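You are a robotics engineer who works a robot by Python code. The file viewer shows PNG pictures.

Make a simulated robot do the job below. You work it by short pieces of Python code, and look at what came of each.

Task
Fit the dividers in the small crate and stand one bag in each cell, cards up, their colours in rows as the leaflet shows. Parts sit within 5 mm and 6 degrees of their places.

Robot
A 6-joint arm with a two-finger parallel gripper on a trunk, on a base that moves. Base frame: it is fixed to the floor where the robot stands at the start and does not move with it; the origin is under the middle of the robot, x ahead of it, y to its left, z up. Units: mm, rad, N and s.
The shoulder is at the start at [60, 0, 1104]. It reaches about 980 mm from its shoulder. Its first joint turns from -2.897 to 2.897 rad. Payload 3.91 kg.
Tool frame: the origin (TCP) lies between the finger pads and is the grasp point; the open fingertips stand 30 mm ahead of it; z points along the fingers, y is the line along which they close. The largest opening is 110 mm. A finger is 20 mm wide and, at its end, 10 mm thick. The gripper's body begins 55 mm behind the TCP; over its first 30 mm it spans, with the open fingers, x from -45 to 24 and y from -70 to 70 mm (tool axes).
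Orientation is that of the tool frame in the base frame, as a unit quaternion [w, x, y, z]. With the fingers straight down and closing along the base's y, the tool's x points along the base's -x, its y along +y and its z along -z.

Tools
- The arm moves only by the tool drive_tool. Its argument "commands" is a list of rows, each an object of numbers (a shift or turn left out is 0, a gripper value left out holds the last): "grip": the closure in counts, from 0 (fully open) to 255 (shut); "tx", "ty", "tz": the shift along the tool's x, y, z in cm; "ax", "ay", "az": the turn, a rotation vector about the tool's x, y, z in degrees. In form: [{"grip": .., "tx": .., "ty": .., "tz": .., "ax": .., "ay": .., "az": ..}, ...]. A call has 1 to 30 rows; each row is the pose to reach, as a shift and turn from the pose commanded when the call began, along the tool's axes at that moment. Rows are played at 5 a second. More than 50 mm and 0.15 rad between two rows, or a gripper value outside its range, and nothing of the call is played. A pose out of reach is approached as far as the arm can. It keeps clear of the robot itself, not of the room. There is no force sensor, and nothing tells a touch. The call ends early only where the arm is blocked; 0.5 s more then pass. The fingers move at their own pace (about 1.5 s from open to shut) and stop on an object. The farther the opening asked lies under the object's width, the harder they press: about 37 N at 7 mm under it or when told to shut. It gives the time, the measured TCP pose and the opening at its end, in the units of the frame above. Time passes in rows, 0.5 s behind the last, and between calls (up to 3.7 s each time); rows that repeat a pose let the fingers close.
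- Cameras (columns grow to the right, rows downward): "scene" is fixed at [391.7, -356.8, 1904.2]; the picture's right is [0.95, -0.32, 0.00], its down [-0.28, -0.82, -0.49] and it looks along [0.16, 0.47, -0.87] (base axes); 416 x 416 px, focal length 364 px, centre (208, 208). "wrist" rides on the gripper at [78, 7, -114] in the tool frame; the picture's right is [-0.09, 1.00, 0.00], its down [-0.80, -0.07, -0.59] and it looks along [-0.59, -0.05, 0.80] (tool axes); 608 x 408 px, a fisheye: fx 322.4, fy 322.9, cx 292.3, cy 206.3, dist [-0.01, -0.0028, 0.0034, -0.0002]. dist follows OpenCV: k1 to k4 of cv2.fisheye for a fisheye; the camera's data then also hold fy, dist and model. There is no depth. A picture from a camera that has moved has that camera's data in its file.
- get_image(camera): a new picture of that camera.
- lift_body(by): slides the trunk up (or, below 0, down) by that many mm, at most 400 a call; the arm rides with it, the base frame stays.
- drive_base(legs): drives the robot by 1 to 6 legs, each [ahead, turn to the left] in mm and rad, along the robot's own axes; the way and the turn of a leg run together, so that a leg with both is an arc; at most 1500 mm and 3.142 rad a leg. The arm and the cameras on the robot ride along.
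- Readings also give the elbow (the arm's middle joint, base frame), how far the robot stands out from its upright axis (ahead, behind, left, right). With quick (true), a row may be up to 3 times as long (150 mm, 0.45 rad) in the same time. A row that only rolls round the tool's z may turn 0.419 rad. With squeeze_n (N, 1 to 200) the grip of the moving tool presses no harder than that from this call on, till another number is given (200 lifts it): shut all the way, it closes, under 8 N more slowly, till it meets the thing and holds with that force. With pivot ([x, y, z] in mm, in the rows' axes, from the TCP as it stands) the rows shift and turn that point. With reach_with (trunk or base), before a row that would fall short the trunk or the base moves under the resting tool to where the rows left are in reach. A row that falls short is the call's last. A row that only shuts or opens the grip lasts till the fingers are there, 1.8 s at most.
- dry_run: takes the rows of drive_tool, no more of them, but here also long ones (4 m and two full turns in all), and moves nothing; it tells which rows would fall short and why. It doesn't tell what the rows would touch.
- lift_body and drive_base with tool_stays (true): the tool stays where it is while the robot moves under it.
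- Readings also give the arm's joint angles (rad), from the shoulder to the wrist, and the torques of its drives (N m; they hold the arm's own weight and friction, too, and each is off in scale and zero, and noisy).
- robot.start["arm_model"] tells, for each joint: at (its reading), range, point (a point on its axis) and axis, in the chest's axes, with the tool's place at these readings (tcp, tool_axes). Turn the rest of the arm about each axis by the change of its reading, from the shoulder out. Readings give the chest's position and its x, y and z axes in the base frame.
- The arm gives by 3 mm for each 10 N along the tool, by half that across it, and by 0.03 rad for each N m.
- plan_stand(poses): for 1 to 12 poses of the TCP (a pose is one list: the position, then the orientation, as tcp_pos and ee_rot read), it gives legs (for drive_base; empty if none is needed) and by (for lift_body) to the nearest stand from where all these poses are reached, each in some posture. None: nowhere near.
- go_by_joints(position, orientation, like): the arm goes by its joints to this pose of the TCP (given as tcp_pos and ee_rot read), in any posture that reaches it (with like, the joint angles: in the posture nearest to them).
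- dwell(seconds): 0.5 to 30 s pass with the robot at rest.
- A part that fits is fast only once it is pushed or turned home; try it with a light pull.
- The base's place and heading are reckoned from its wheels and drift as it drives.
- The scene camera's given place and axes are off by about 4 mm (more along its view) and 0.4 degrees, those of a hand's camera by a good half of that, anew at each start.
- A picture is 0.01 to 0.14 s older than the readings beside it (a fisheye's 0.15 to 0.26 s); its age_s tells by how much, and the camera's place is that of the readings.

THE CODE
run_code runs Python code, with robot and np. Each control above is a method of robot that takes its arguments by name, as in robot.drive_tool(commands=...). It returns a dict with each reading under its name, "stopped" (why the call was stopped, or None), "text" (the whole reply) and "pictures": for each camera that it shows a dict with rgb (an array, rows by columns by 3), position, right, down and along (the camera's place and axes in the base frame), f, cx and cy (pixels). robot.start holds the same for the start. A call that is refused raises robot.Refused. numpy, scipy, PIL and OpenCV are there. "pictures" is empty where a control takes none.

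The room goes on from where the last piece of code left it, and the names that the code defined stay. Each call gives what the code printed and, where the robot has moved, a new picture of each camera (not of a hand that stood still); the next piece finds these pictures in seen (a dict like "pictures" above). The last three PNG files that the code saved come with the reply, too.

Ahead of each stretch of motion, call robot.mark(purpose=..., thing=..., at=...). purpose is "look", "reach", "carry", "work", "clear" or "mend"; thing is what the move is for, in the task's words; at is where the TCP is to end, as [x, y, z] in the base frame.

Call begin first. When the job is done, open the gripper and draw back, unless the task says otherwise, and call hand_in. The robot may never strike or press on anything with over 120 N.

Request:
begin()

```text
The code runs in /workdir/runs/start0.
time: 0.0
tcp_pos: [455.8, -193.9, 1126.1]
ee_rot: [0.0, 0.0, 1.0, 0.0]
opening: 110.0
joint angles: [0.457, 0.168, 0.0, 1.953, 0.0, 1.023, -0.457]
joint torques: [-0.12, -14.46, -1.66, -6.61, -0.17, 0.08, 0.03]
elbow: [152.2, -45.7, 1493.1]
trunk travel left (down, up): [-529.0, 81.0]
robot x, y, heading: [1.6, 1.4, 0.001]
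stands out: [510.0, 260.0, 263.0, 264.0]
chest position: [0.0, -0.2, 1103.8]
chest axes: [[1.0, 0.0, -0.0001], [0.0, 1.0, 0.0], [0.0001, 0.0, 1.0]]
at 0 s; pictures: scene, wrist
```

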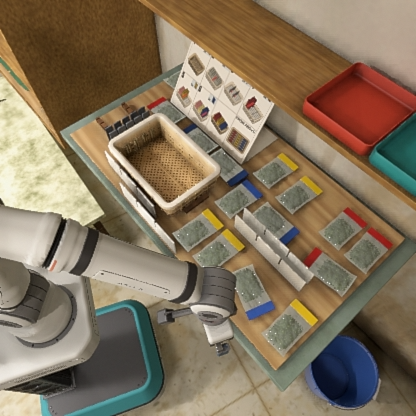

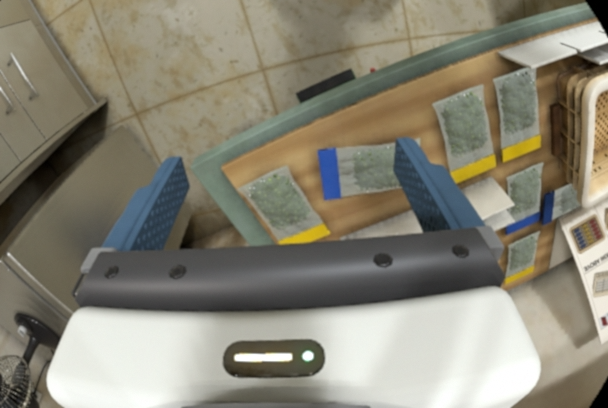

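```python
import numpy as np, cv2, os
from PIL import Image
print(robot.start.keys())
print(robot.start['arm_model'])
for k,v in robot.start['pictures'].items():
    print(k,{a:(b if a!='rgb' else b.shape) for a,b in v.items()})
s=robot.start['pictures']['scene']['rgb']
Image.fromarray(s).resize((1248,1248),Image.LANCZOS).save('s.png')
Image.fromarray(s[30:230,90:290]).resize((1200,1200),Image.LANCZOS).save('s2.png')
w=robot.start['pictures']['wrist']['rgb']
Image.fromarray(w).resize((1520,1020),Image.LANCZOS).save('w.png')
print(os.getcwd())
```

```text
dict_keys(['stopped', 'text', 'time', 'tcp_pos', 'ee_rot', 'opening', 'joint angles', 'joint torques', 'elbow', 'trunk travel left (down, up)', 'robot x, y, heading', 'stands out', 'chest position', 'chest axes', 'pictures', 'arm_model'])
{'at': [0.4571, 0.16685, 0.0, 1.95233, 0.0, 1.02241, -0.4571], 'range': [[-2.86234, 2.86234], [-1.46608, 2.05949], [0.0, 0.0], [0.03491, 2.56563], [-2.86234, 2.86234], [-2.00713, 2.00713], [-3.00197, 3.00197]], 'point': [[59.9, 0.0, -159.8], [59.9, 0.0, 0.2], [77.8, -8.8, 118.5], [152.9, -45.8, 388.3], [261.3, -99.1, 358.9], [454.0, -193.8, 227.8], [454.0, -193.8, 157.8]], 'axis': [[0.0001, 0.0, -1.0], [0.4413, 0.8973, 0.0], [0.0, 0.0, 0.0], [0.4413, 0.8973, 0.0], [0.7659, -0.3767, -0.5211], [0.4413, 0.8974, 0.0], [0.0001, -0.0001, -1.0]], 'slides': [False, False, False, False, False, False, False], 'tcp': [454.0, -193.8, 22.8], 'tool_axes': [[-1.0, -0.0001, -0.0001], [-0.0001, 1.0, -0.0001], [0.0001, -0.0001, -1.0]]}
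scene {'position': array([ 391.7, -356.8, 1904.2]), 'right': array([ 0.9473, -0.3203,  0.    ]), 'down': array([-0.2785, -0.8236, -0.494 ]), 'along': array([ 0.1582,  0.468 , -0.8695]), 'f': 364.3, 'cx': 208.0, 'cy': 208.0, 'age_s': 0.044, 'rgb': (416, 416, 3)}
wrist {'position': array([ 378.1, -186.6, 1240.5]), 'right': array([ 0.0879,  0.9961, -0.0019]), 'down': array([ 0.801 , -0.0695,  0.5945]), 'along': array([ 0.5921, -0.0538, -0.804 ]), 'f': 322.4, 'cx': 292.3, 'cy': 206.3, 'fy': 322.9, 'dist': array([-0.01  , -0.0028,  0.0034, -0.0002]), 'model': 'fisheye', 'age_s': 0.229, 'rgb': (408, 608, 3)}
/workdir/runs/start0
at 0 s; pictures: s.png, s2.png, w.png
```

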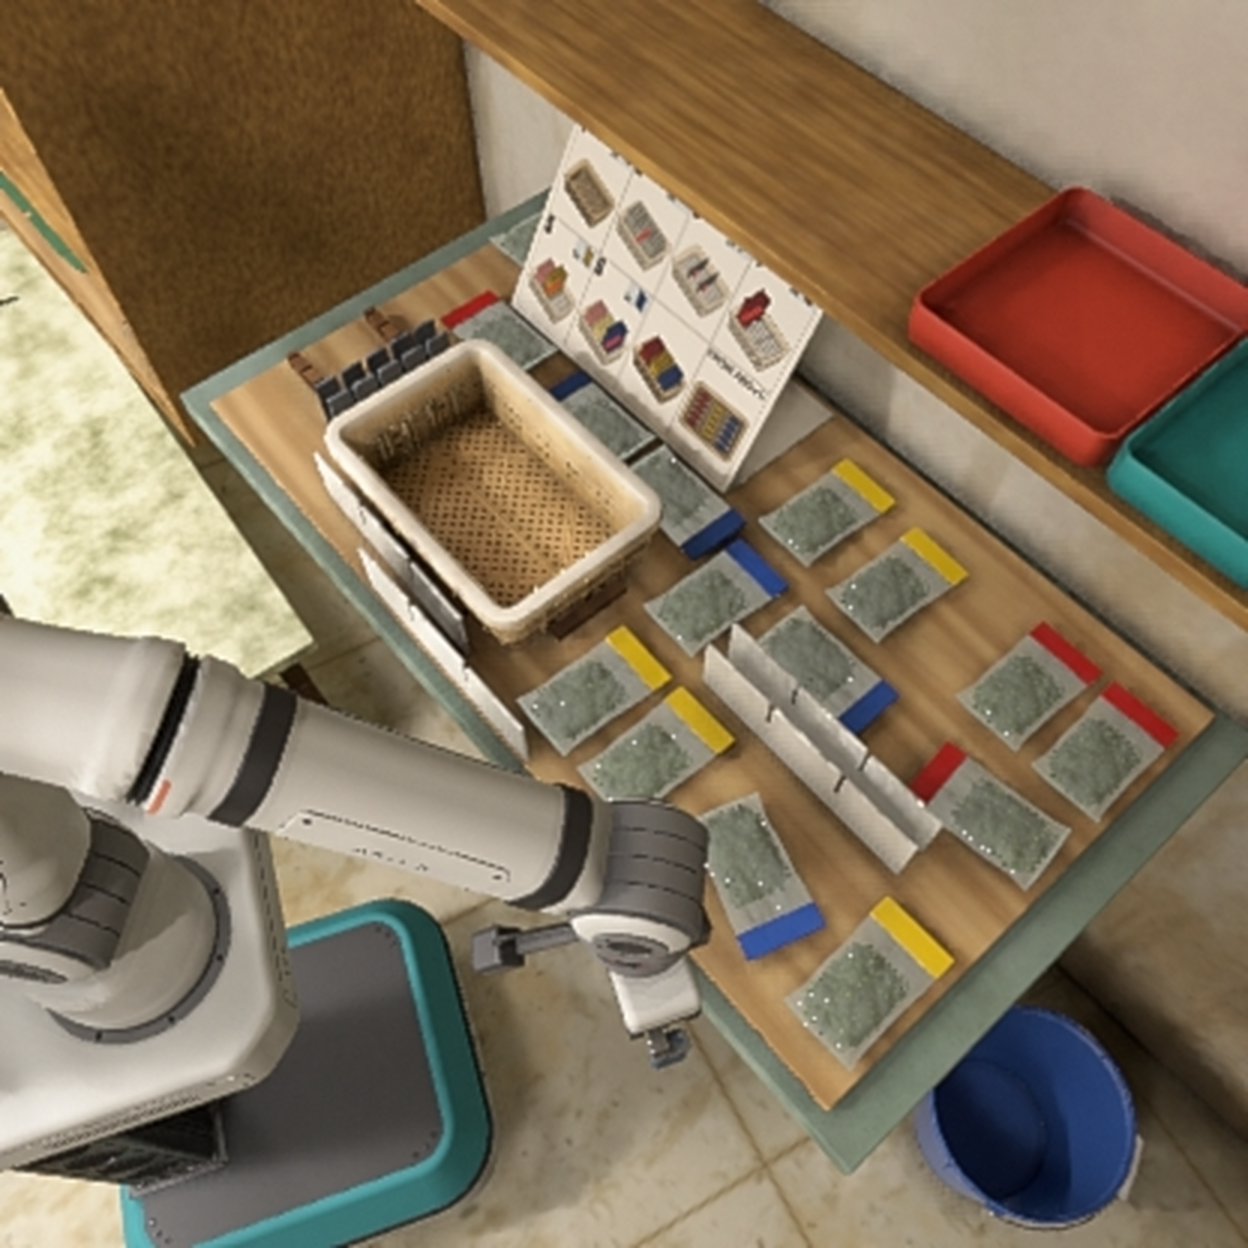

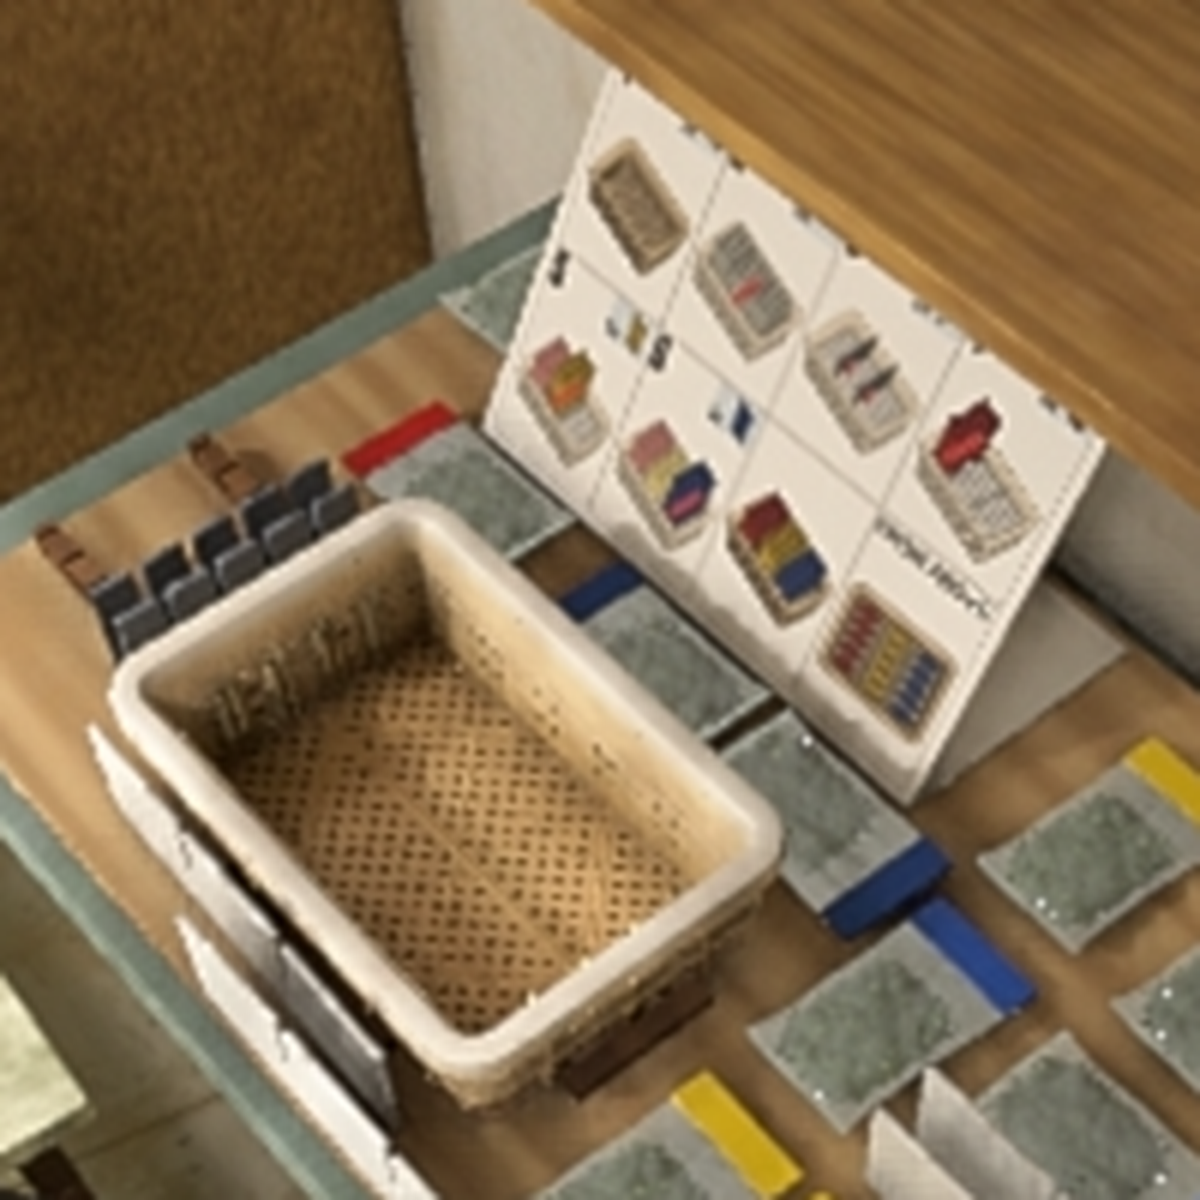

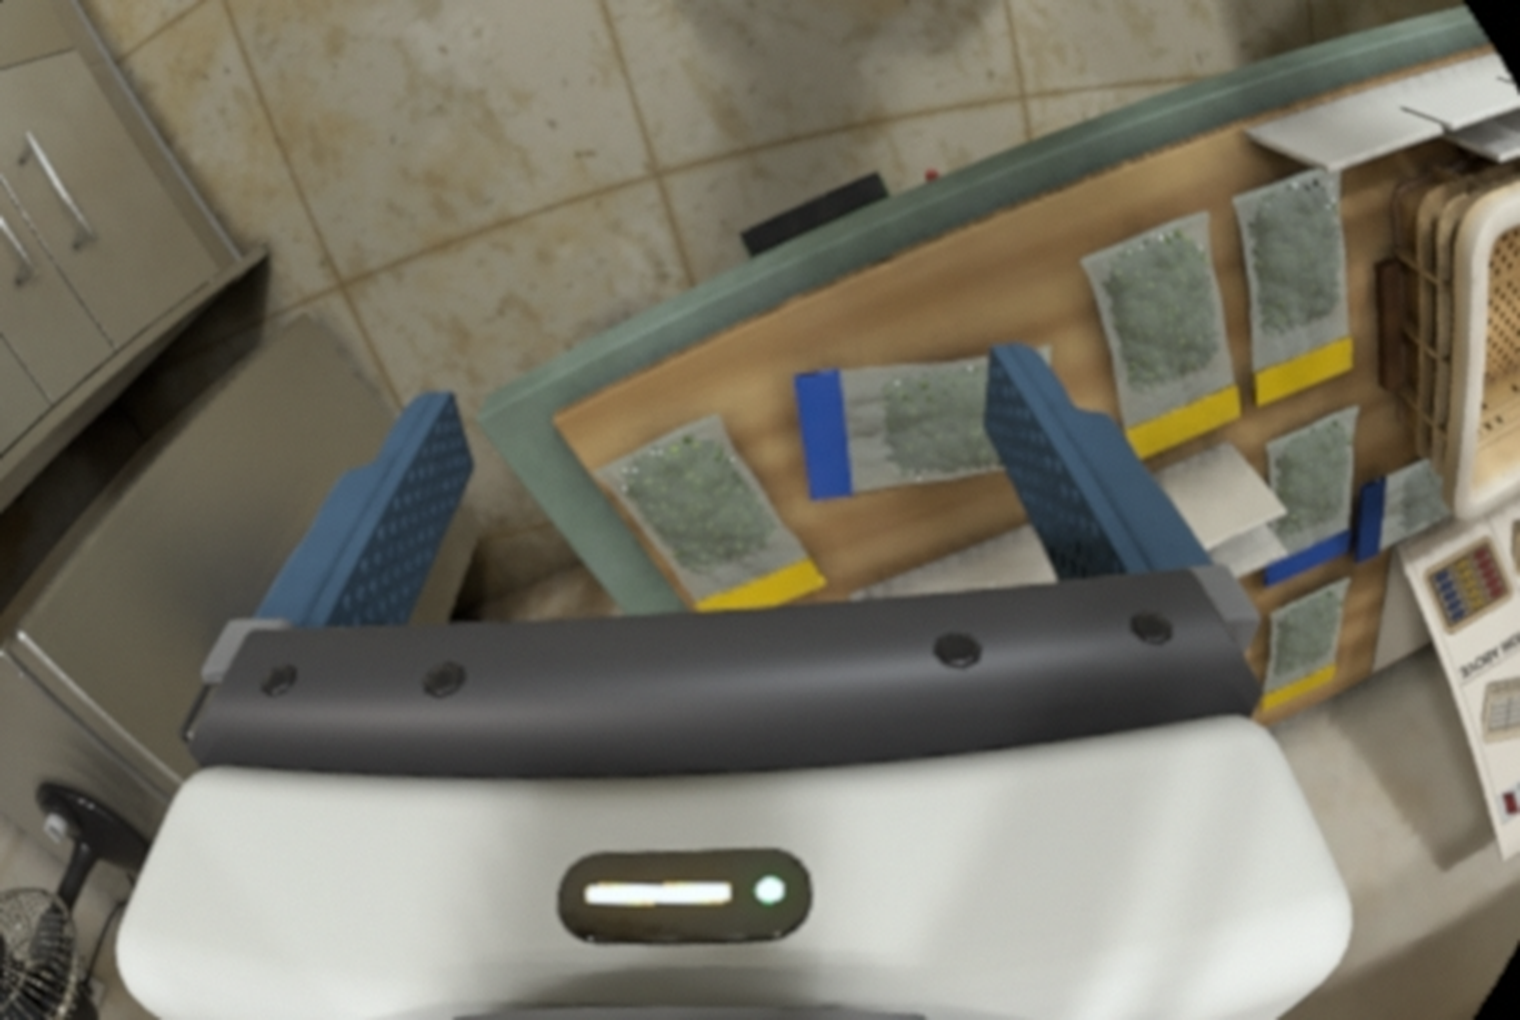

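```python
from scipy.spatial.transform import Rotation as Rot
from scipy.optimize import least_squares
np.set_printoptions(precision=2,suppress=True,linewidth=150)
def camR(c):
    R=np.array([c['right'],c['down'],c['along']],float)
    u,_,vt=np.linalg.svd(R); return u@vt
def ray(c,uv):
    uv=np.atleast_2d(np.array(uv,float))
    x=(uv[:,0]-c['cx'])/c['f']; y=(uv[:,1]-c['cy'])/c.get('fy',c['f'])
    if c.get('model')=='fisheye':
        td=np.hypot(x,y); k=c['dist']; t=td.copy()
        for _ in range(10):
            t=td/(1+k[0]*t**2+k[1]*t**4+k[2]*t**6+k[3]*t**8)
        s=np.sin(t)/np.maximum(td,1e-9)
        d=np.c_[x*s,y*s,np.cos(t)]
    else:
        d=np.c_[x,y,np.ones_like(x)]; d/=np.linalg.norm(d,axis=1)[:,None]
    return d@camR(c)
def proj(c,P):
    P=np.array(P,float); sh=P.shape[:-1]; P=P.reshape(-1,3)
    q=(P-c['position'])@camR(c).T
    if c.get('model')=='fisheye':
        r=np.hypot(q[:,0],q[:,1]); t=np.arctan2(r,q[:,2]); k=c['dist']
        td=t*(1+k[0]*t**2+k[1]*t**4+k[2]*t**6+k[3]*t**8)
        x=q[:,0]/np.maximum(r,1e-9)*td; y=q[:,1]/np.maximum(r,1e-9)*td
    else:
        x=q[:,0]/q[:,2]; y=q[:,1]/q[:,2]
    return np.c_[x*c['f']+c['cx'],y*c.get('fy',c['f'])+c['cy']].reshape(sh+(2,))
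def onz(c,uv,z):
    d=ray(c,uv); t=(z-c['position'][2])/d[:,2]
    return c['position']+d*t[:,None]
def tri(*obs):
    A=np.zeros((3,3)); b=np.zeros(3)
    for c,uv in obs:
        d=ray(c,uv)[0]; M=np.eye(3)-np.outer(d,d); A+=M; b+=M@c['position']
    p=np.linalg.solve(A,b)
    e=[np.linalg.norm(np.cross(p-c['position'],ray(c,uv)[0])) for c,uv in obs]
    return p,np.array(e)
def avg(cam,n=6):
    L=[robot.get_image(camera=cam)['pictures'][cam] for _ in range(n)]
    c=dict(L[-1]); c['rgb']=np.mean([l['rgb'].astype(float) for l in L],0).round().astype(np.uint8)
    return c
S0=avg('scene',12); W0=avg('wrist',8)
def us(p,k,o=(0,0)): return ((p[0]+.5)/k-.5+o[0],(p[1]+.5)/k-.5+o[1])
pairs={'tablecorner':((848,1172),(479,415)),'woodcorner':((828,1107),(553,417)),'blue1':((748,958),(795,375)),'blue2':((823,925),(812,498)),'y1':((953,962),(826,583)),'y2':((733,742),(1130,455)),'y3':((670,678),(1256,405)),'div top':((708,645),(1285,512))}
for k,(a,b) in pairs.items():
    print(k,tri((S0,us(a,3)),(W0,us(b,2.5))))
```

```text
tablecorner (array([ 599.29, -365.74,  814.3 ]), array([0.71, 0.71]))
woodcorner (array([ 599.97, -312.81,  828.49]), array([1.11, 1.11]))
blue1 (array([ 578.8 , -169.12,  841.75]), array([0.89, 0.89]))
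blue2 (array([ 658.09, -163.59,  847.42]), array([0.12, 0.12]))
y1 (array([ 794.87, -187.31,  761.95]), array([37.57, 37.57]))
y2 (array([648.74,  46.  , 836.62]), array([0.18, 0.18]))
y3 (array([610.92, 135.57, 841.71]), array([1.21, 1.21]))
div top (array([646.62, 127.53, 910.43]), array([0.58, 0.58]))
at 0 s; pictures: none, as the robot has not moved
```

```python
def ortho(c,z,xr,yr,s=1.0,name=None,grid=50,interp=cv2.INTER_CUBIC):
    # picture: up = +x, left = +y
    xs=np.arange(xr[1],xr[0],-1/s); ys=np.arange(yr[1],yr[0],-1/s)
    X,Y=np.meshgrid(xs,ys,indexing='ij')
    uv=proj(c,np.stack([X,Y,np.full_like(X,z)],-1)).astype(np.float32)
    im=cv2.remap(c['rgb'],uv[...,0],uv[...,1],interp)
    if grid:
        im=im.copy()
        for x in range(int(np.ceil(xr[0]/grid)*grid),int(xr[1]),grid):
            r=int((xr[1]-x)*s); cv2.putText(im,str(x),(0,r+4),0,0.4,(255,0,255),1)
            for y in range(int(np.ceil(yr[0]/grid)*grid),int(yr[1]),grid):
                cc=int((yr[1]-y)*s); cv2.drawMarker(im,(cc,r),(255,0,255),0,6,1)
        for y in range(int(np.ceil(yr[0]/grid)*grid),int(yr[1]),grid):
            cc=int((yr[1]-y)*s); cv2.putText(im,str(y),(cc-12,12),0,0.4,(255,0,255),1)
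    if name: Image.fromarray(im).save(name)
    return im
def crop(c,x0,y0,x1,y1,k,name,gamma=1):
    im=c['rgb'][y0:y1,x0:x1]
    if gamma!=1: im=(255*(im/255.)**gamma).astype(np.uint8)
    Image.fromarray(im).resize((int((x1-x0)*k),int((y1-y0)*k)),Image.LANCZOS).save(name)
ortho(S0,836,(200,1200),(-450,900),1.1,'o.png')
crop(S0,85,85,185,185,12,'c1.png',0.8)
crop(S0,160,35,285,170,9,'c2.png')
```

```text
at 0 s; pictures: o.png, c1.png, c2.png
```

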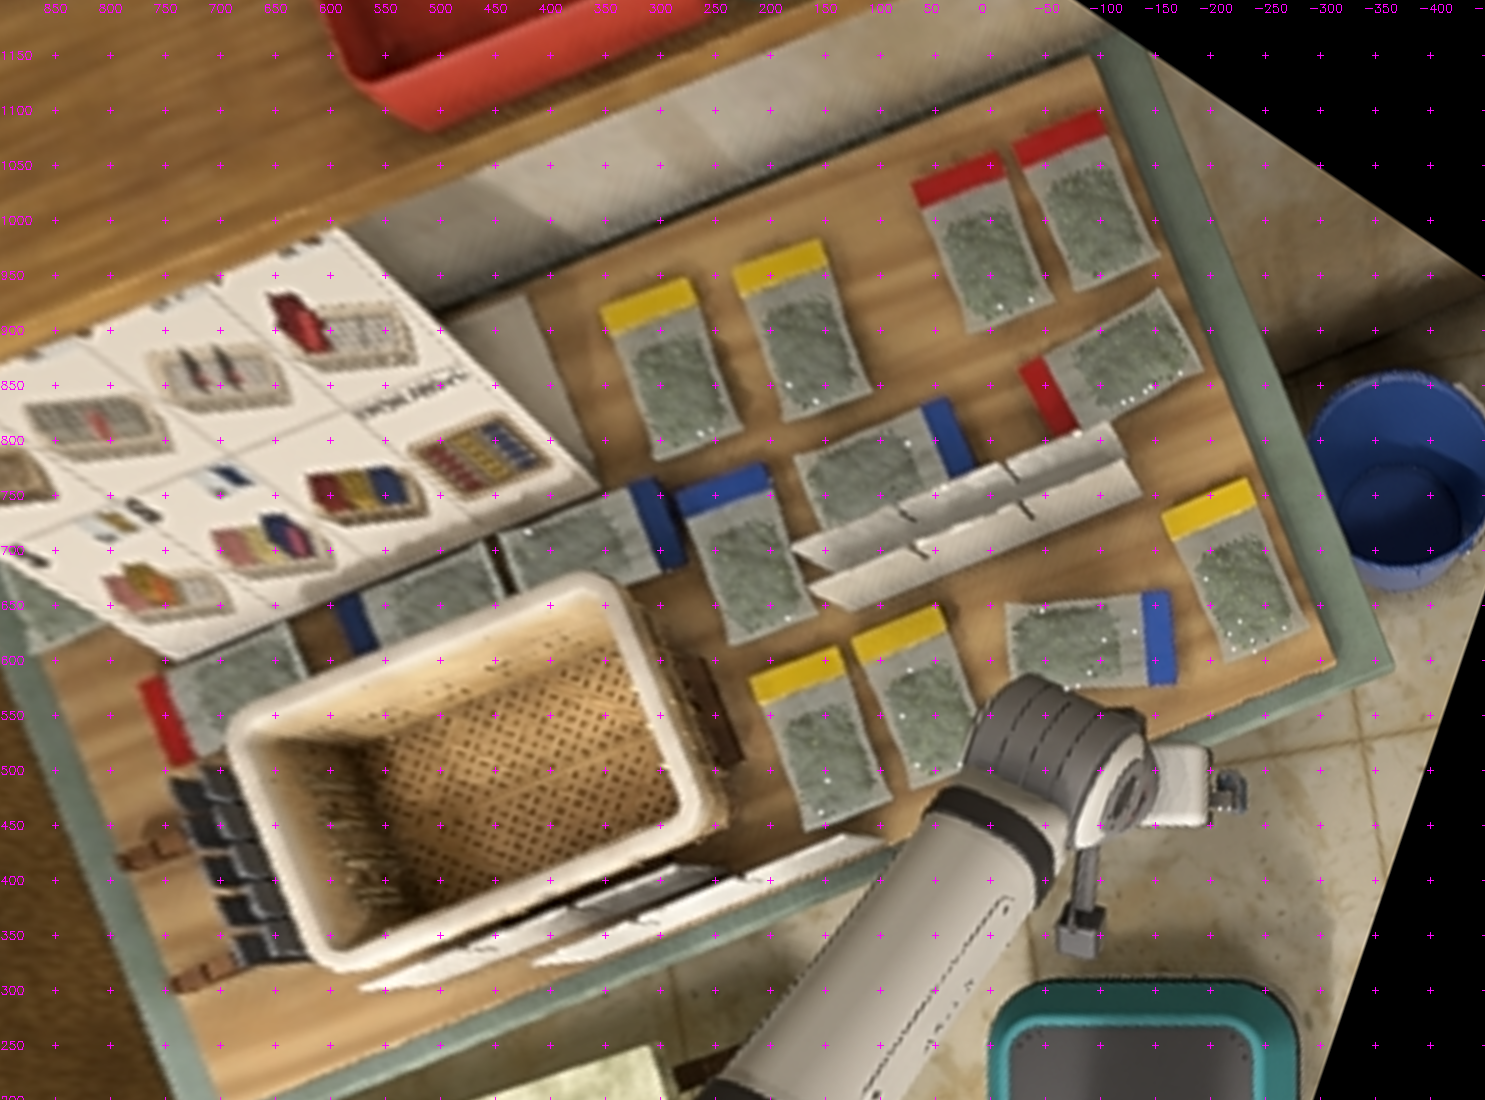

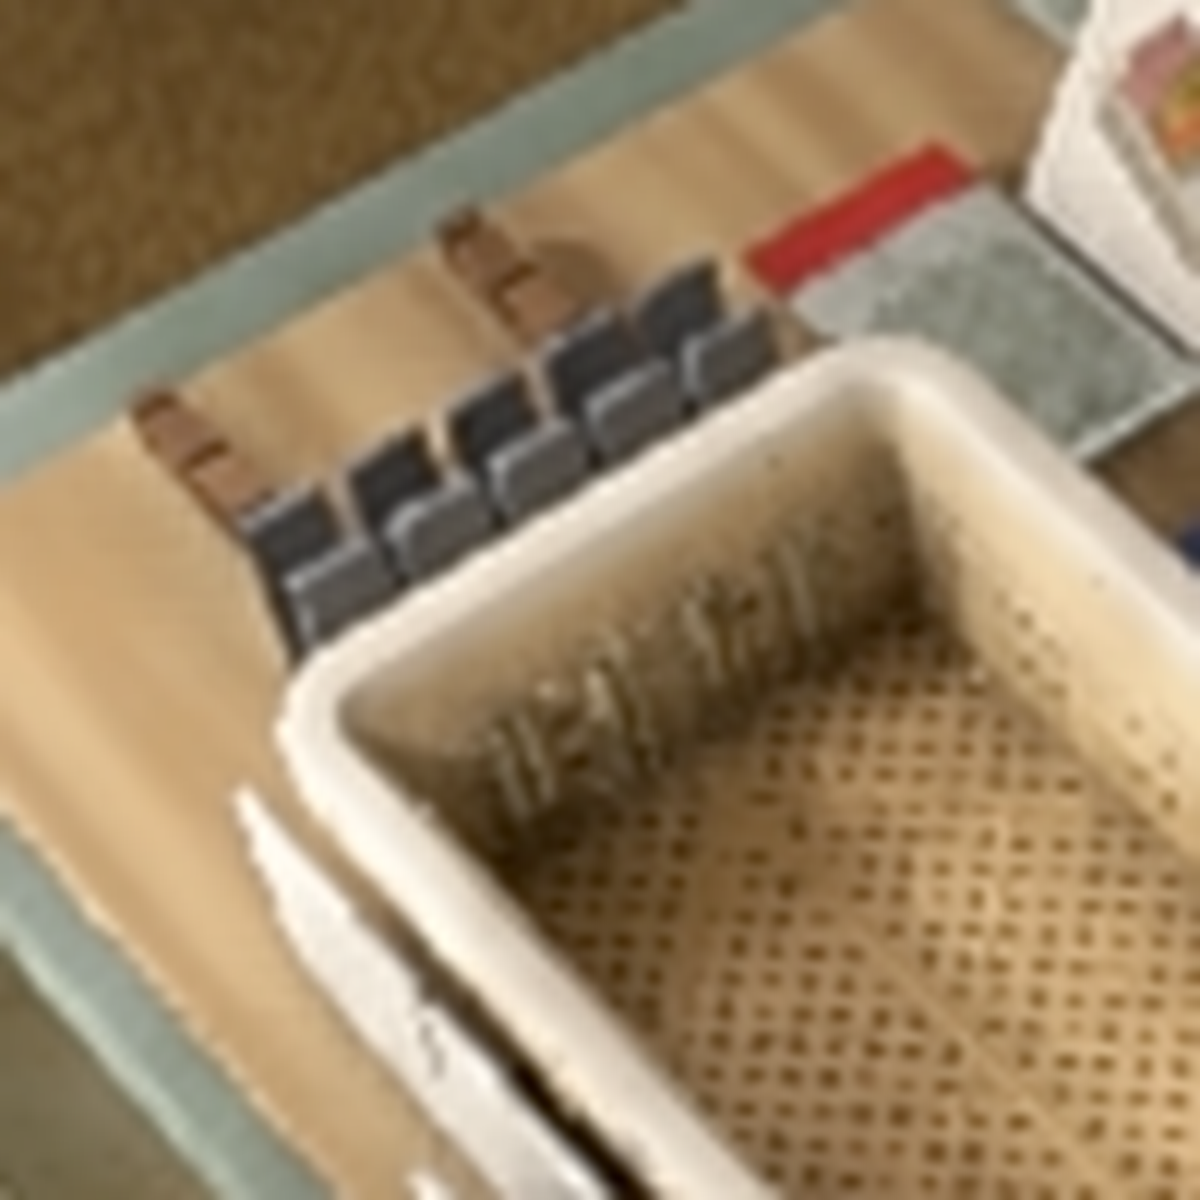

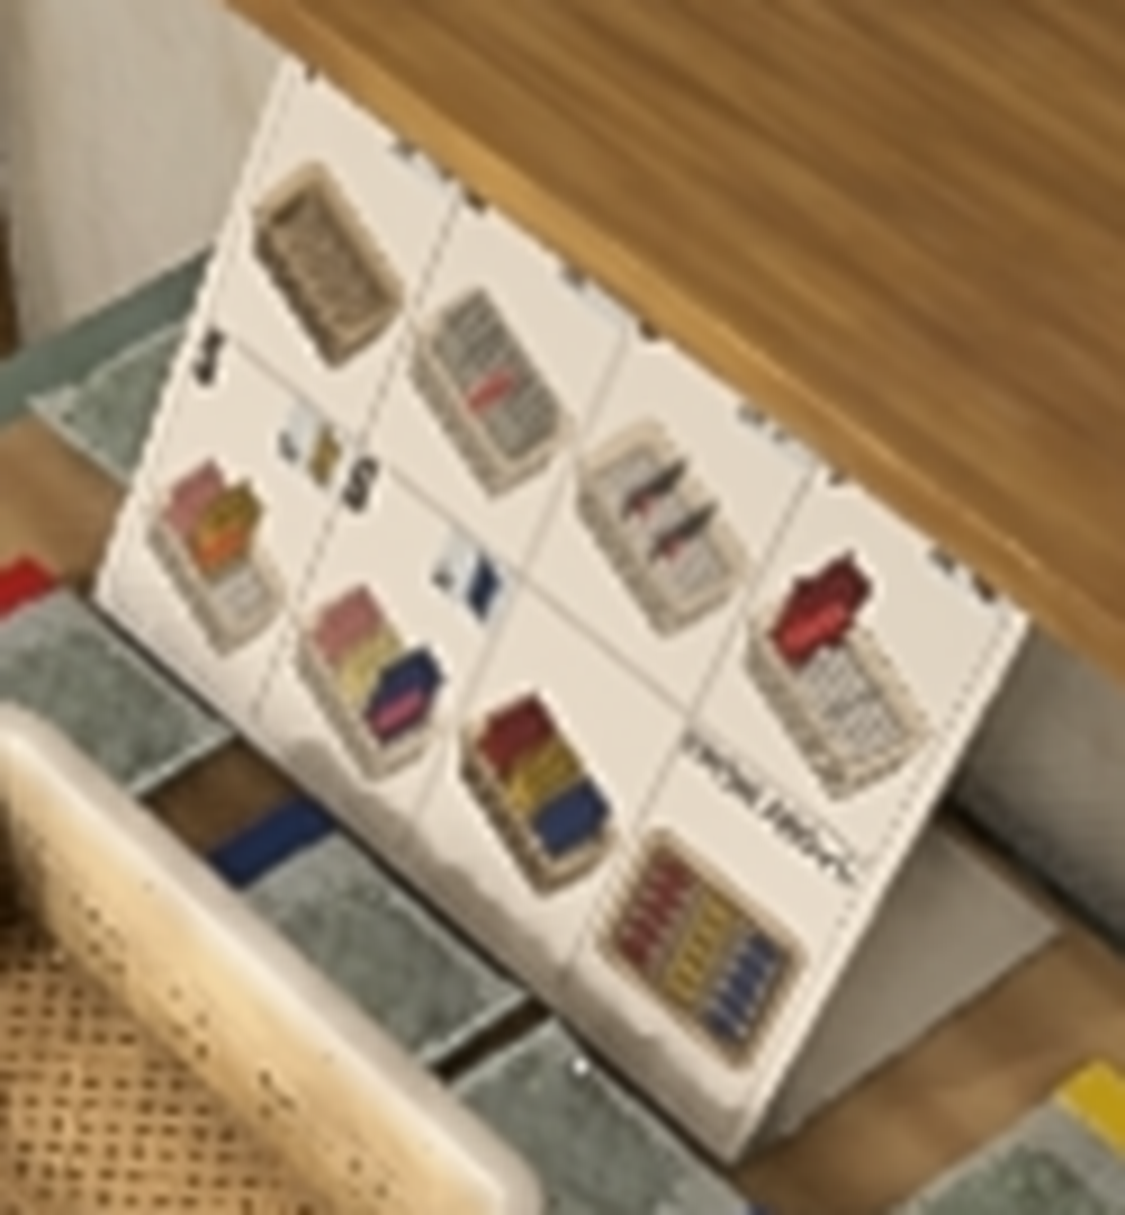

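```python
ZT=836
def sp(p,k=3,o=(0,0)): return us(p,k,o)
A=onz(S0,[sp((828,1107)),sp((1215,715)),sp((212,402))],ZT); print(A)
d1=A[1]-A[0]; d2=A[2]-A[0]; print(np.degrees(np.arctan2(d1[1],d1[0])),np.degrees(np.arctan2(d2[1],d2[0]))-90,np.linalg.norm(d1),np.linalg.norm(d2))
TH=np.radians(21.6)
RT=Rot.from_euler('z',TH).as_matrix()
def toT(p): return np.array(p,float)@RT
def toB(p): return np.array(p,float)@RT.T
def camT(c):
    c=dict(c)
    for k in('position','right','down','along'): c[k]=toT(c[k])
    return c
ST=camT(S0); WT=camT(W0); print(ST['position'],toT(A))
def onplane(c,uv,ax,val):
    d=ray(c,uv); t=(val-c['position'][ax])/d[:,ax]
    return c['position']+d*t[:,None]
sb=onplane(ST,[sp((765,0)),sp((1000,165)),sp((1248,335))],0,1040); print('shelf back',sb)
print('shelf front',onz(ST,[sp((435,0)),sp((830,300)),sp((1248,600))],sb[:,2].mean()))
print('leaflet bottom',onz(ST,[sp((513,303)),sp((723,492)),sp((835,412))],ZT))
print('green table',[onz(ST,[sp((315,643)),sp((0,228)),sp((240,680))],z) for z in(450,750)])
ortho(ST,ZT,(350,1100),(-620,720),1.15,'o.png')
crop(S0,215,195,335,305,10,'c1.png')
crop(S0,90,135,200,265,9,'c2.png')
```

```text
[[ 599.33 -312.36  836.  ]
 [1150.68  -90.1   836.  ]
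 [ 193.05  695.33  836.  ]]
21.95504778559599 21.95803332070325 594.4701832543466 1086.5068790520952
[ 232.85 -475.94 1904.2 ] [[ 442.25 -511.05  836.  ]
 [1036.71 -507.36  836.  ]
 [ 435.47  575.44  836.  ]]
shelf back [[1040.    259.95 1262.76]
 [1040.    -47.36 1251.24]
 [1040.   -311.26 1244.5 ]]
shelf front [[ 796.87  488.   1252.83]
 [ 800.46  -67.71 1252.83]
 [ 815.1  -458.1  1252.83]]
leaflet bottom [[ 833.17  466.32  836.  ]
 [ 834.96   51.5   836.  ]
 [1027.98   51.7   836.  ]]
green table [array([[ 388.17,  434.35,  450.  ],
       [ 416.87, 1605.4 ,  450.  ],
       [ 269.19,  452.96,  450.  ]]), array([[ 356.13,  246.56,  750.  ],
       [ 378.91, 1176.02,  750.  ],
       [ 261.69,  261.33,  750.  ]])]
at 0 s; pictures: o.png, c1.png, c2.png
```

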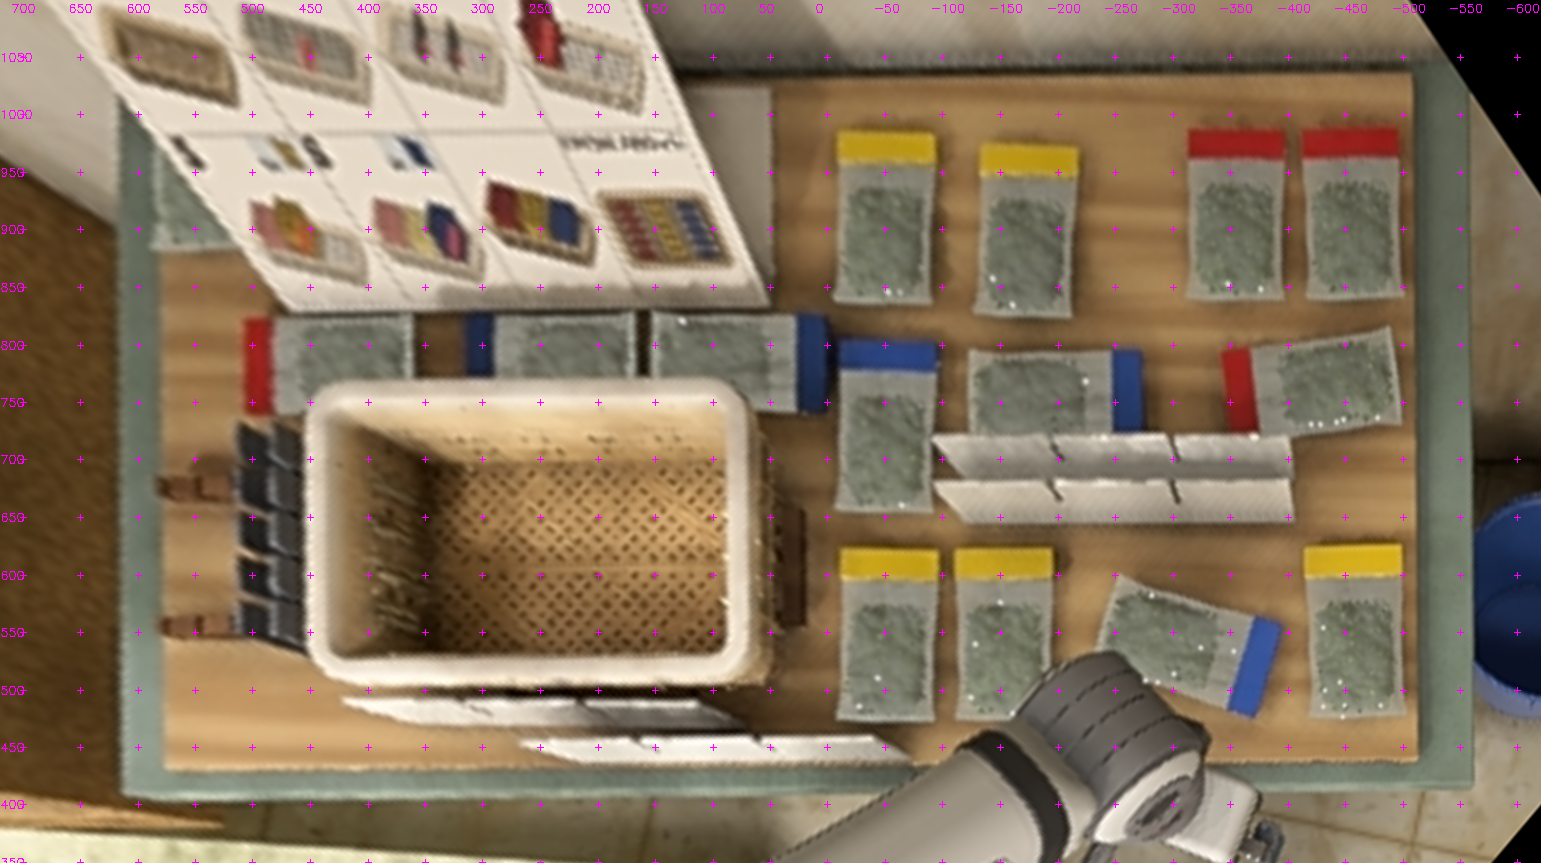

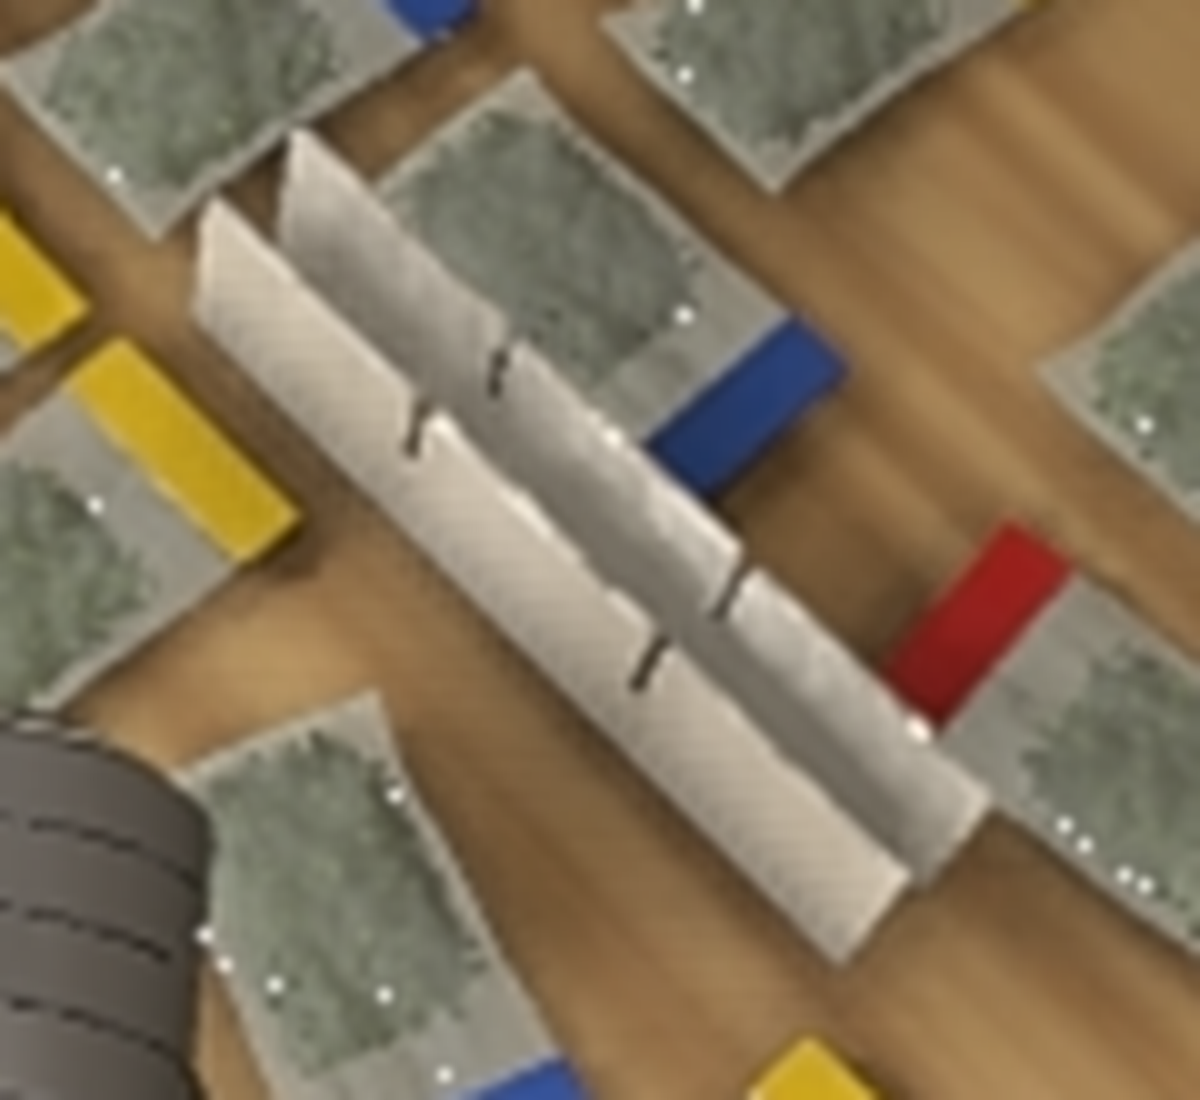

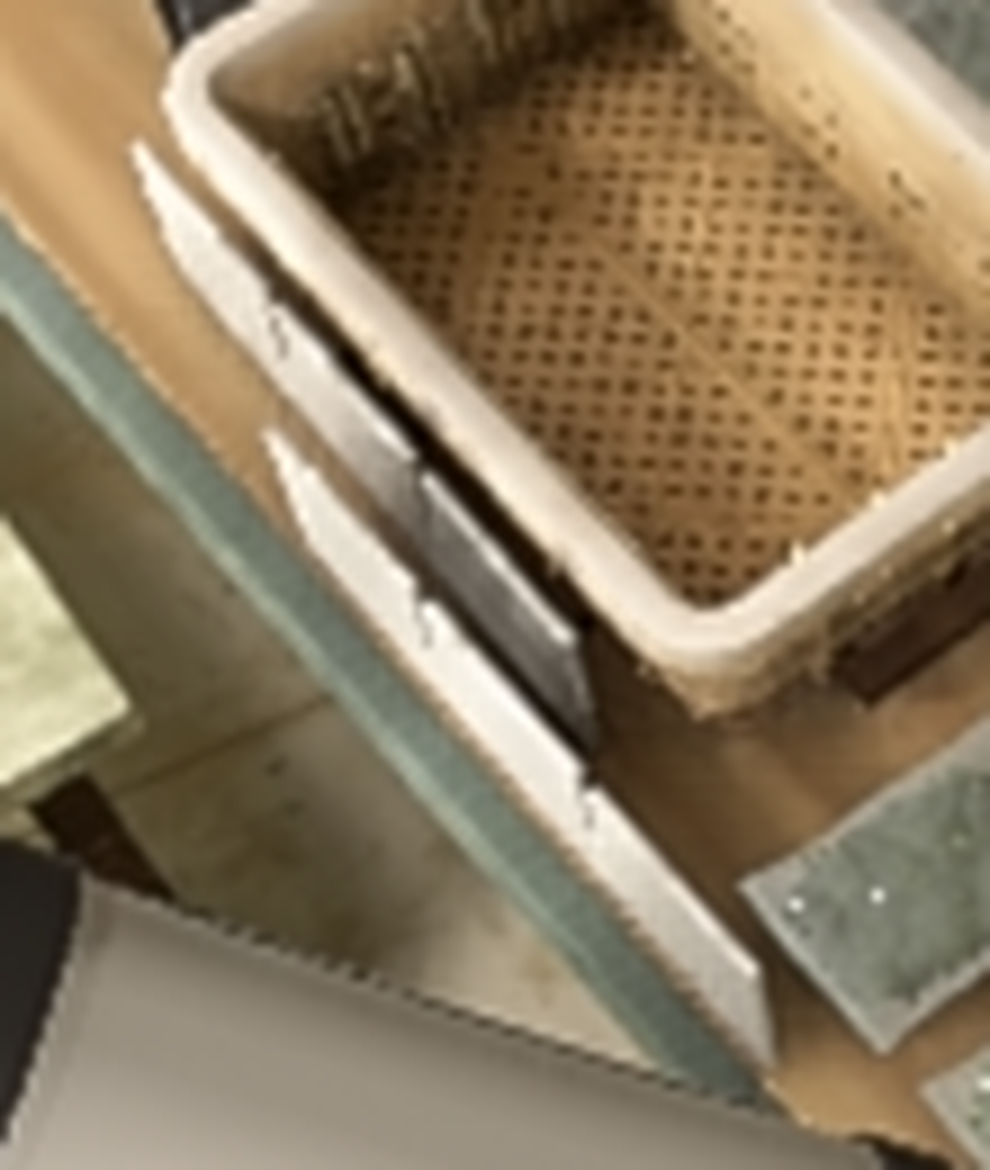

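```python
TH=np.radians(21.96); RT=Rot.from_euler('z',TH).as_matrix()
ST=camT(S0); WT=camT(W0)
AM=robot.start['arm_model']
JI=[0,1,3,4,5,6]
def q2R(q): return Rot.from_quat([q[1],q[2],q[3],q[0]]).as_matrix()
def R2q(R): q=Rot.from_matrix(R).as_quat(); return [q[3],q[0],q[1],q[2]]
_P=np.array(AM['point']); _A=np.array(AM['axis']); _q0=np.array(AM['at']); _rg=np.array(AM['range'])
_R0=np.array(AM['tool_axes']).T; _t0=np.array(AM['tcp'])
def fk(q,full=False):
    R=np.eye(3); t=np.zeros(3); pts=[]; axs=[]
    for j in JI:
        a=_A[j]/np.linalg.norm(_A[j])
        pts.append(R@_P[j]+t); axs.append(R@a)
        Rj=Rot.from_rotvec(a*(q[j]-_q0[j])).as_matrix()
        t=t+R@(_P[j]-Rj@_P[j]); R=R@Rj
    p=R@_t0+t; Rt=R@_R0
    return (p,Rt,np.array(pts),np.array(axs)) if full else (p,Rt)
def ik(p,R,q,n=60):
    q=np.array(q,float)
    for _ in range(n):
        pc,Rc,pts,axs=fk(q,True)
        e=np.r_[(p-pc)/300,Rot.from_matrix(R@Rc.T).as_rotvec()]
        if np.linalg.norm(e)<1e-4: break
        J=np.r_[np.cross(axs,pc-pts).T/300,axs.T]
        dq=J.T@np.linalg.solve(J@J.T+1e-4*np.eye(6),e)
        m=np.abs(dq).max()
        if m>0.3: dq*=0.3/m
        q[JI]+=dq
    return q,np.linalg.norm(e)*300
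class St: pass
G=St(); G.r=robot.start; G.grip=0
def meas(r=None):
    r=r or G.r
    return toT(r['tcp_pos']), RT.T@q2R(r['ee_rot'])
def chest(r=None):
    r=r or G.r
    return toT(r['chest position']), RT.T@np.array(r['chest axes']).T
G.p,G.R=meas()
def down(psi,tx=0,ty=0):
    # fingers down, tool x at heading psi (deg, table frame); then turned about the tool's y (ty) and x (tx)
    s,c=np.sin(np.radians(psi)),np.cos(np.radians(psi))
    R=np.array([[c,s,0],[s,-c,0],[0,0,-1.]]).T
    return R@Rot.from_euler('y',ty,degrees=True).as_matrix()@Rot.from_euler('x',tx,degrees=True).as_matrix()
def rw(ax,deg): return Rot.from_euler(ax,deg,degrees=True).as_matrix()
def path(wps,start=None,v=45,w=0.13,blend=25):
    """wps: list of dict(p,R,g,v). Returns rows (p,R,g) on a path with rounded corners."""
    p0,R0,g0=start or (G.p,G.R,G.grip)
    P=[np.array(p0,float)];Q=[R0];Gs=[g0];T=[0]
    for wp in wps:
        p=np.array(wp.get('p',P[-1]),float);R=wp.get('R',Q[-1]);g=wp.get('g',Gs[-1])
        ang=Rot.from_matrix(R@Q[-1].T).magnitude()
        dt=max(np.linalg.norm(p-P[-1])/wp.get('v',v),ang/wp.get('w',w),wp.get('n',0),0.3)
        P.append(p);Q.append(R);Gs.append(g);T.append(T[-1]+dt)
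    n=int(np.ceil(T[-1]-1e-6)); rows=[]
    from scipy.spatial.transform import Slerp
    sl=Slerp(T,Rot.from_matrix(np.array(Q))); P=np.array(P)
    for k in range(1,n+1):
        t=T[-1]*k/n if k<n else T[-1]
        rows.append((np.array([np.interp(t,T,P[:,i]) for i in range(3)]),sl([t]).as_matrix()[0],np.interp(t,T,Gs)))
    return rows
def tocmd(rows,p0,R0):
    out=[]
    for p,R,g in rows:
        t=R0.T@(p-p0)/10; a=np.degrees(Rot.from_matrix(R0.T@R).as_rotvec())
        out.append(dict(grip=float(np.clip(g,0,255)),tx=t[0],ty=t[1],tz=t[2],ax=a[0],ay=a[1],az=a[2]))
    return [{k:float(x) for k,x in o.items()} for o in out]
def sim(rows,q=None,ch=None,verbose=True):
    q=np.array(G.r['joint angles'] if q is None else q); cp,cR=ch or chest(); Qs=[];bad=[]
    for i,(p,R,g) in enumerate(rows):
        qn,e=ik(cR.T@(p-cp),cR.T@R,q)
        lim=[j for j in JI if not(_rg[j,0]+.02<qn[j]<_rg[j,1]-.02)]
        if e>1 or lim or np.abs(qn-q).max()>0.45: bad.append((i,round(e,1),lim,round(np.abs(qn-q).max(),2)))
        q=qn;Qs.append(q)
    Qs=np.array(Qs)
    if verbose: print('n',len(rows),'q end',Qs[-1],'min',Qs.min(0),'max',Qs.max(0),'bad',bad)
    return Qs,bad
def play(rows,**kw):
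    k=int(np.ceil(len(rows)/30)); m=int(np.ceil(len(rows)/k))
    for i in range(0,len(rows),m):
        ch=rows[i:i+m]
        r=robot.drive_tool(commands=tocmd(ch,G.p,G.R),**kw); G.r=r
        G.p,G.R,G.grip=ch[-1]
        p,R=meas()
        err=p-G.p; ea=np.degrees(Rot.from_matrix(R@G.R.T).as_rotvec())
        print('t',r['time'],'tcp',p,'err',err,ea,'open',r['opening'],'stop',r['stopped'])
        if r['stopped']:
            print(r['text']); G.p,G.R=p,R; raise RuntimeError('stopped')
    return r
def go(wps,**kw):
    rows=path(wps); Qs,bad=sim(rows,verbose=False)
    if bad: raise RuntimeError('bad %s'%bad)
    return play(rows,**kw)
def gcount(mm): return 255*(1-mm/110)
def mark(purpose,thing,p): robot.mark(purpose=purpose,thing=thing,at=[float(x) for x in toB(p)])
def shot(n=4): return camT(avg('wrist',n))
def sshot(n=6): return camT(avg('scene',n))
def big(c,name,k=2.5,gamma=1): crop(c,0,0,c['rgb'].shape[1],c['rgb'].shape[0],k,name,gamma)
print(G.p,G.R,chest())
# crate rim for several heights
for z in (926,946,966):
    print(z,onz(ST,[sp((478,338)),sp((325,430)),sp((500,630)),sp((663,510))],z).tolist())
rows=path([dict(p=[560,230,1130],R=down(270,-15))]); print(rows[-1][1]); sim(rows)
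print(robot.dry_run(commands=tocmd(rows,G.p,G.R))['text'])
```

```text
[ 350.22 -350.28 1126.1 ] [[-0.93  0.37  0.  ]
 [ 0.37  0.93  0.  ]
 [ 0.    0.   -1.  ]] (array([  -0.07,   -0.19, 1103.8 ]), array([[ 0.93,  0.37,  0.  ],
       [-0.37,  0.93, -0.  ],
       [-0.  ,  0.  ,  1.  ]]))
926 [[717.0123296457281, 363.2749073044045, 926.0000000000001], [498.4024692485499, 363.1612160133437, 926.0000000000001], [490.60237223823674, 23.4739285253749, 926.0], [717.7296845741404, 27.14677622885182, 926.0]]
946 [[707.0519798667098, 346.08686479976933, 946.0], [492.91175472606756, 345.975498008628, 946.0000000000001], [485.2711362888542, 13.233360540858826, 946.0], [707.7546679595381, 16.831114240993372, 946.0]]
966 [[697.0916300876914, 328.89882229513415, 966.0], [487.4210402035852, 328.7897800039123, 965.9999999999999], [479.93990033947176, 2.992792556342806, 966.0000000000001], [697.7796513449358, 6.515452253134981, 965.9999999999999]]
[[-0.   -0.97 -0.26]
 [-1.   -0.    0.  ]
 [-0.    0.26 -0.97]]
n 16 q end [-0.81  0.58  0.    1.33  0.11  1.47 -1.17] min [-0.81  0.09  0.    1.33  0.    1.03 -1.17] max [ 0.38  0.58  0.    2.04  0.11  1.47 -0.5 ] bad []
every row is in reach
at 0 s; pictures: scene, wrist
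```

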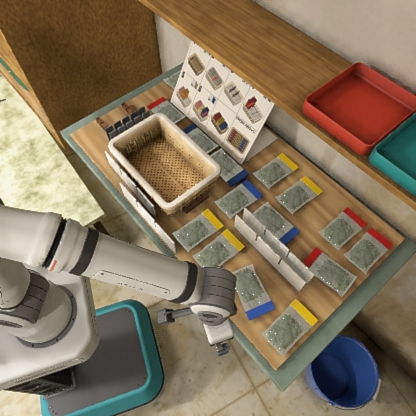

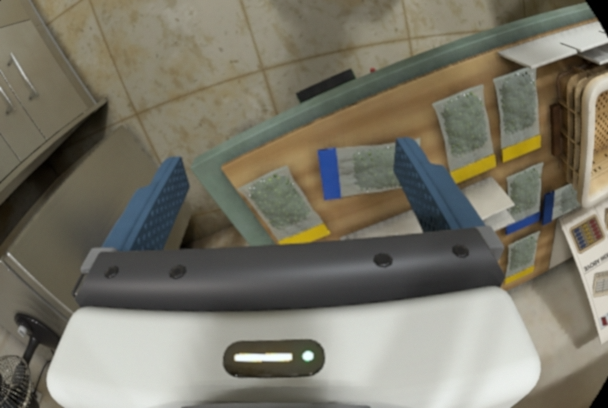

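```python
pm,Rm=meas(); CAMP=Rm.T@(WT['position']-pm); CAMR=camR(WT)@Rm; print(CAMP,CAMR)
def vcam(p,R):
    c=dict(WT); c['position']=np.array(p)+R@CAMP; M=CAMR@R.T; c['right'],c['down'],c['along']=M; return c
keys={'leafBL':(833,466,836),'leafBR':(835,51,836),'leafTL':(920,466,1130),'leafTR':(920,51,1130),'dark near':(520,440,915),'dark far':(700,440,915),'crate FL':(490,346,946),'crate BR':(707,16,946),'floorL':(600,330,840),'div1':(437,80,910)}
for p,R in [((520,130,1110),down(225,-25)),((540,170,1100),down(225,-35)),((520,200,1130),down(215,-35)),((500,150,1120),down(200,-40))]:
    c=vcam(p,R); print(p,c['position']); print({k:tuple(proj(c,v).round().astype(int).tolist()) for k,v in keys.items()})
    sim(path([dict(p=p,R=R)]))
```

```text
[  77.7    7.3 -114.4] [[-0.09  1.    0.  ]
 [-0.8  -0.07 -0.59]
 [-0.59 -0.05  0.8 ]]
(520, 130, 1110) [ 494.57   45.55 1216.77]
{'leafBL': (262, 315), 'leafBR': (47, 260), 'leafTL': (300, 465), 'leafTR': (30, 483), 'dark near': (381, 208), 'dark far': (311, 294), 'crate FL': (373, 176), 'crate BR': (24, 227), 'floorL': (279, 199), 'div1': (213, -5)}
n 12 q end [-0.56  0.42  0.    1.69  0.37  1.31 -0.76] min [-0.56  0.12  0.    1.69  0.02  1.04 -0.76] max [ 0.38  0.42  0.    2.04  0.37  1.31 -0.48] bad []
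(540, 170, 1100) [ 527.23   72.89 1197.9 ]
{'leafBL': (232, 319), 'leafBR': (-6, 280), 'leafTL': (299, 474), 'leafTR': (7, 539), 'dark near': (346, 187), 'dark far': (282, 288), 'crate FL': (336, 148), 'crate BR': (-43, 235), 'floorL': (236, 188), 'div1': (156, -40)}
n 13 q end [-0.57  0.55  0.    1.56  0.5   1.43 -0.77] min [-0.57  0.14  0.    1.56  0.03  1.05 -0.77] max [ 0.38  0.55  0.    2.02  0.5   1.43 -0.48] bad []
(520, 200, 1130) [ 490.56  106.58 1227.9 ]
{'leafBL': (240, 297), 'leafBR': (10, 292), 'leafTL': (312, 445), 'leafTR': (39, 519), 'dark near': (328, 157), 'dark far': (279, 264), 'crate FL': (303, 123), 'crate BR': (-35, 262), 'floorL': (219, 173), 'div1': (86, -17)}
n 13 q end [-0.62  0.45  0.    1.64  0.58  1.35 -0.6 ] min [-0.62  0.1   0.    1.64  0.03  1.05 -0.6 ] max [ 0.38  0.45  0.    2.05  0.58  1.35 -0.47] bad []
(500, 150, 1120) [ 450.22   59.58 1212.33]
{'leafBL': (290, 272), 'leafBR': (85, 334), 'leafTL': (384, 390), 'leafTR': (176, 525), 'dark near': (347, 132), 'dark far': (322, 237), 'crate FL': (323, 113), 'crate BR': (51, 331), 'floorL': (251, 170), 'div1': (84, 41)}
n 12 q end [-0.48  0.35  0.    1.86  0.72  1.24 -0.6 ] min [-0.48  0.1   0.    1.86  0.05  1.05 -0.6 ] max [ 0.39  0.35  0.    2.07  0.72  1.24 -0.47] bad []
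at 0 s; pictures: none, as the robot has not moved
```

```python
p=[490,170,1110]; R=rw('y',-8)@down(260,-22)
c=vcam(p,R); print({k:tuple(proj(c,v).round().astype(int).tolist()) for k,v in keys.items()})
mark('look','crate, dividers and leaflet',p)
go([dict(p=p,R=R)])
W1=shot(6); big(W1,'w.png'); S1=sshot(6)
print(G.r['text'])
```

```text
{'leafBL': (123, 299), 'leafBR': (-21, 107), 'leafTL': (75, 456), 'leafTR': (-183, 280), 'dark near': (286, 270), 'dark far': (175, 307), 'crate FL': (295, 232), 'crate BR': (-21, 51), 'floorL': (201, 202), 'div1': (269, -21)}
t 3.4 tcp [ 488.56  170.36 1112.1 ] err [-1.44  0.36  2.1 ] [-0.08 -0.04 -0.12] open 110.0 stop None
time: 3.4
tcp_pos: [389.4, 340.7, 1112.1]
ee_rot: [0.088, 0.772, -0.624, -0.086]
opening: 110.0
joint angles: [-0.742, 0.358, 0.0, 1.745, 0.15, 1.243, -1.105]
joint torques: [-0.15, -18.36, -1.66, -6.29, 0.05, 0.26, 0.03]
elbow: [189.1, 117.7, 1464.1]
joints allow a turn about the tool's z of: [4.014, -1.745]
trunk travel left (down, up): [-529.0, 81.0]
robot x, y, heading: [1.6, 1.4, 0.001]
stands out: [501.0, 260.0, 402.0, 263.0]
chest position: [0.0, -0.5, 1103.8]
chest axes: [[1.0, 0.0, -0.0001], [0.0, 1.0, 0.0003], [0.0001, -0.0003, 1.0]]
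at 3 s; pictures: scene, wrist, w.png
```

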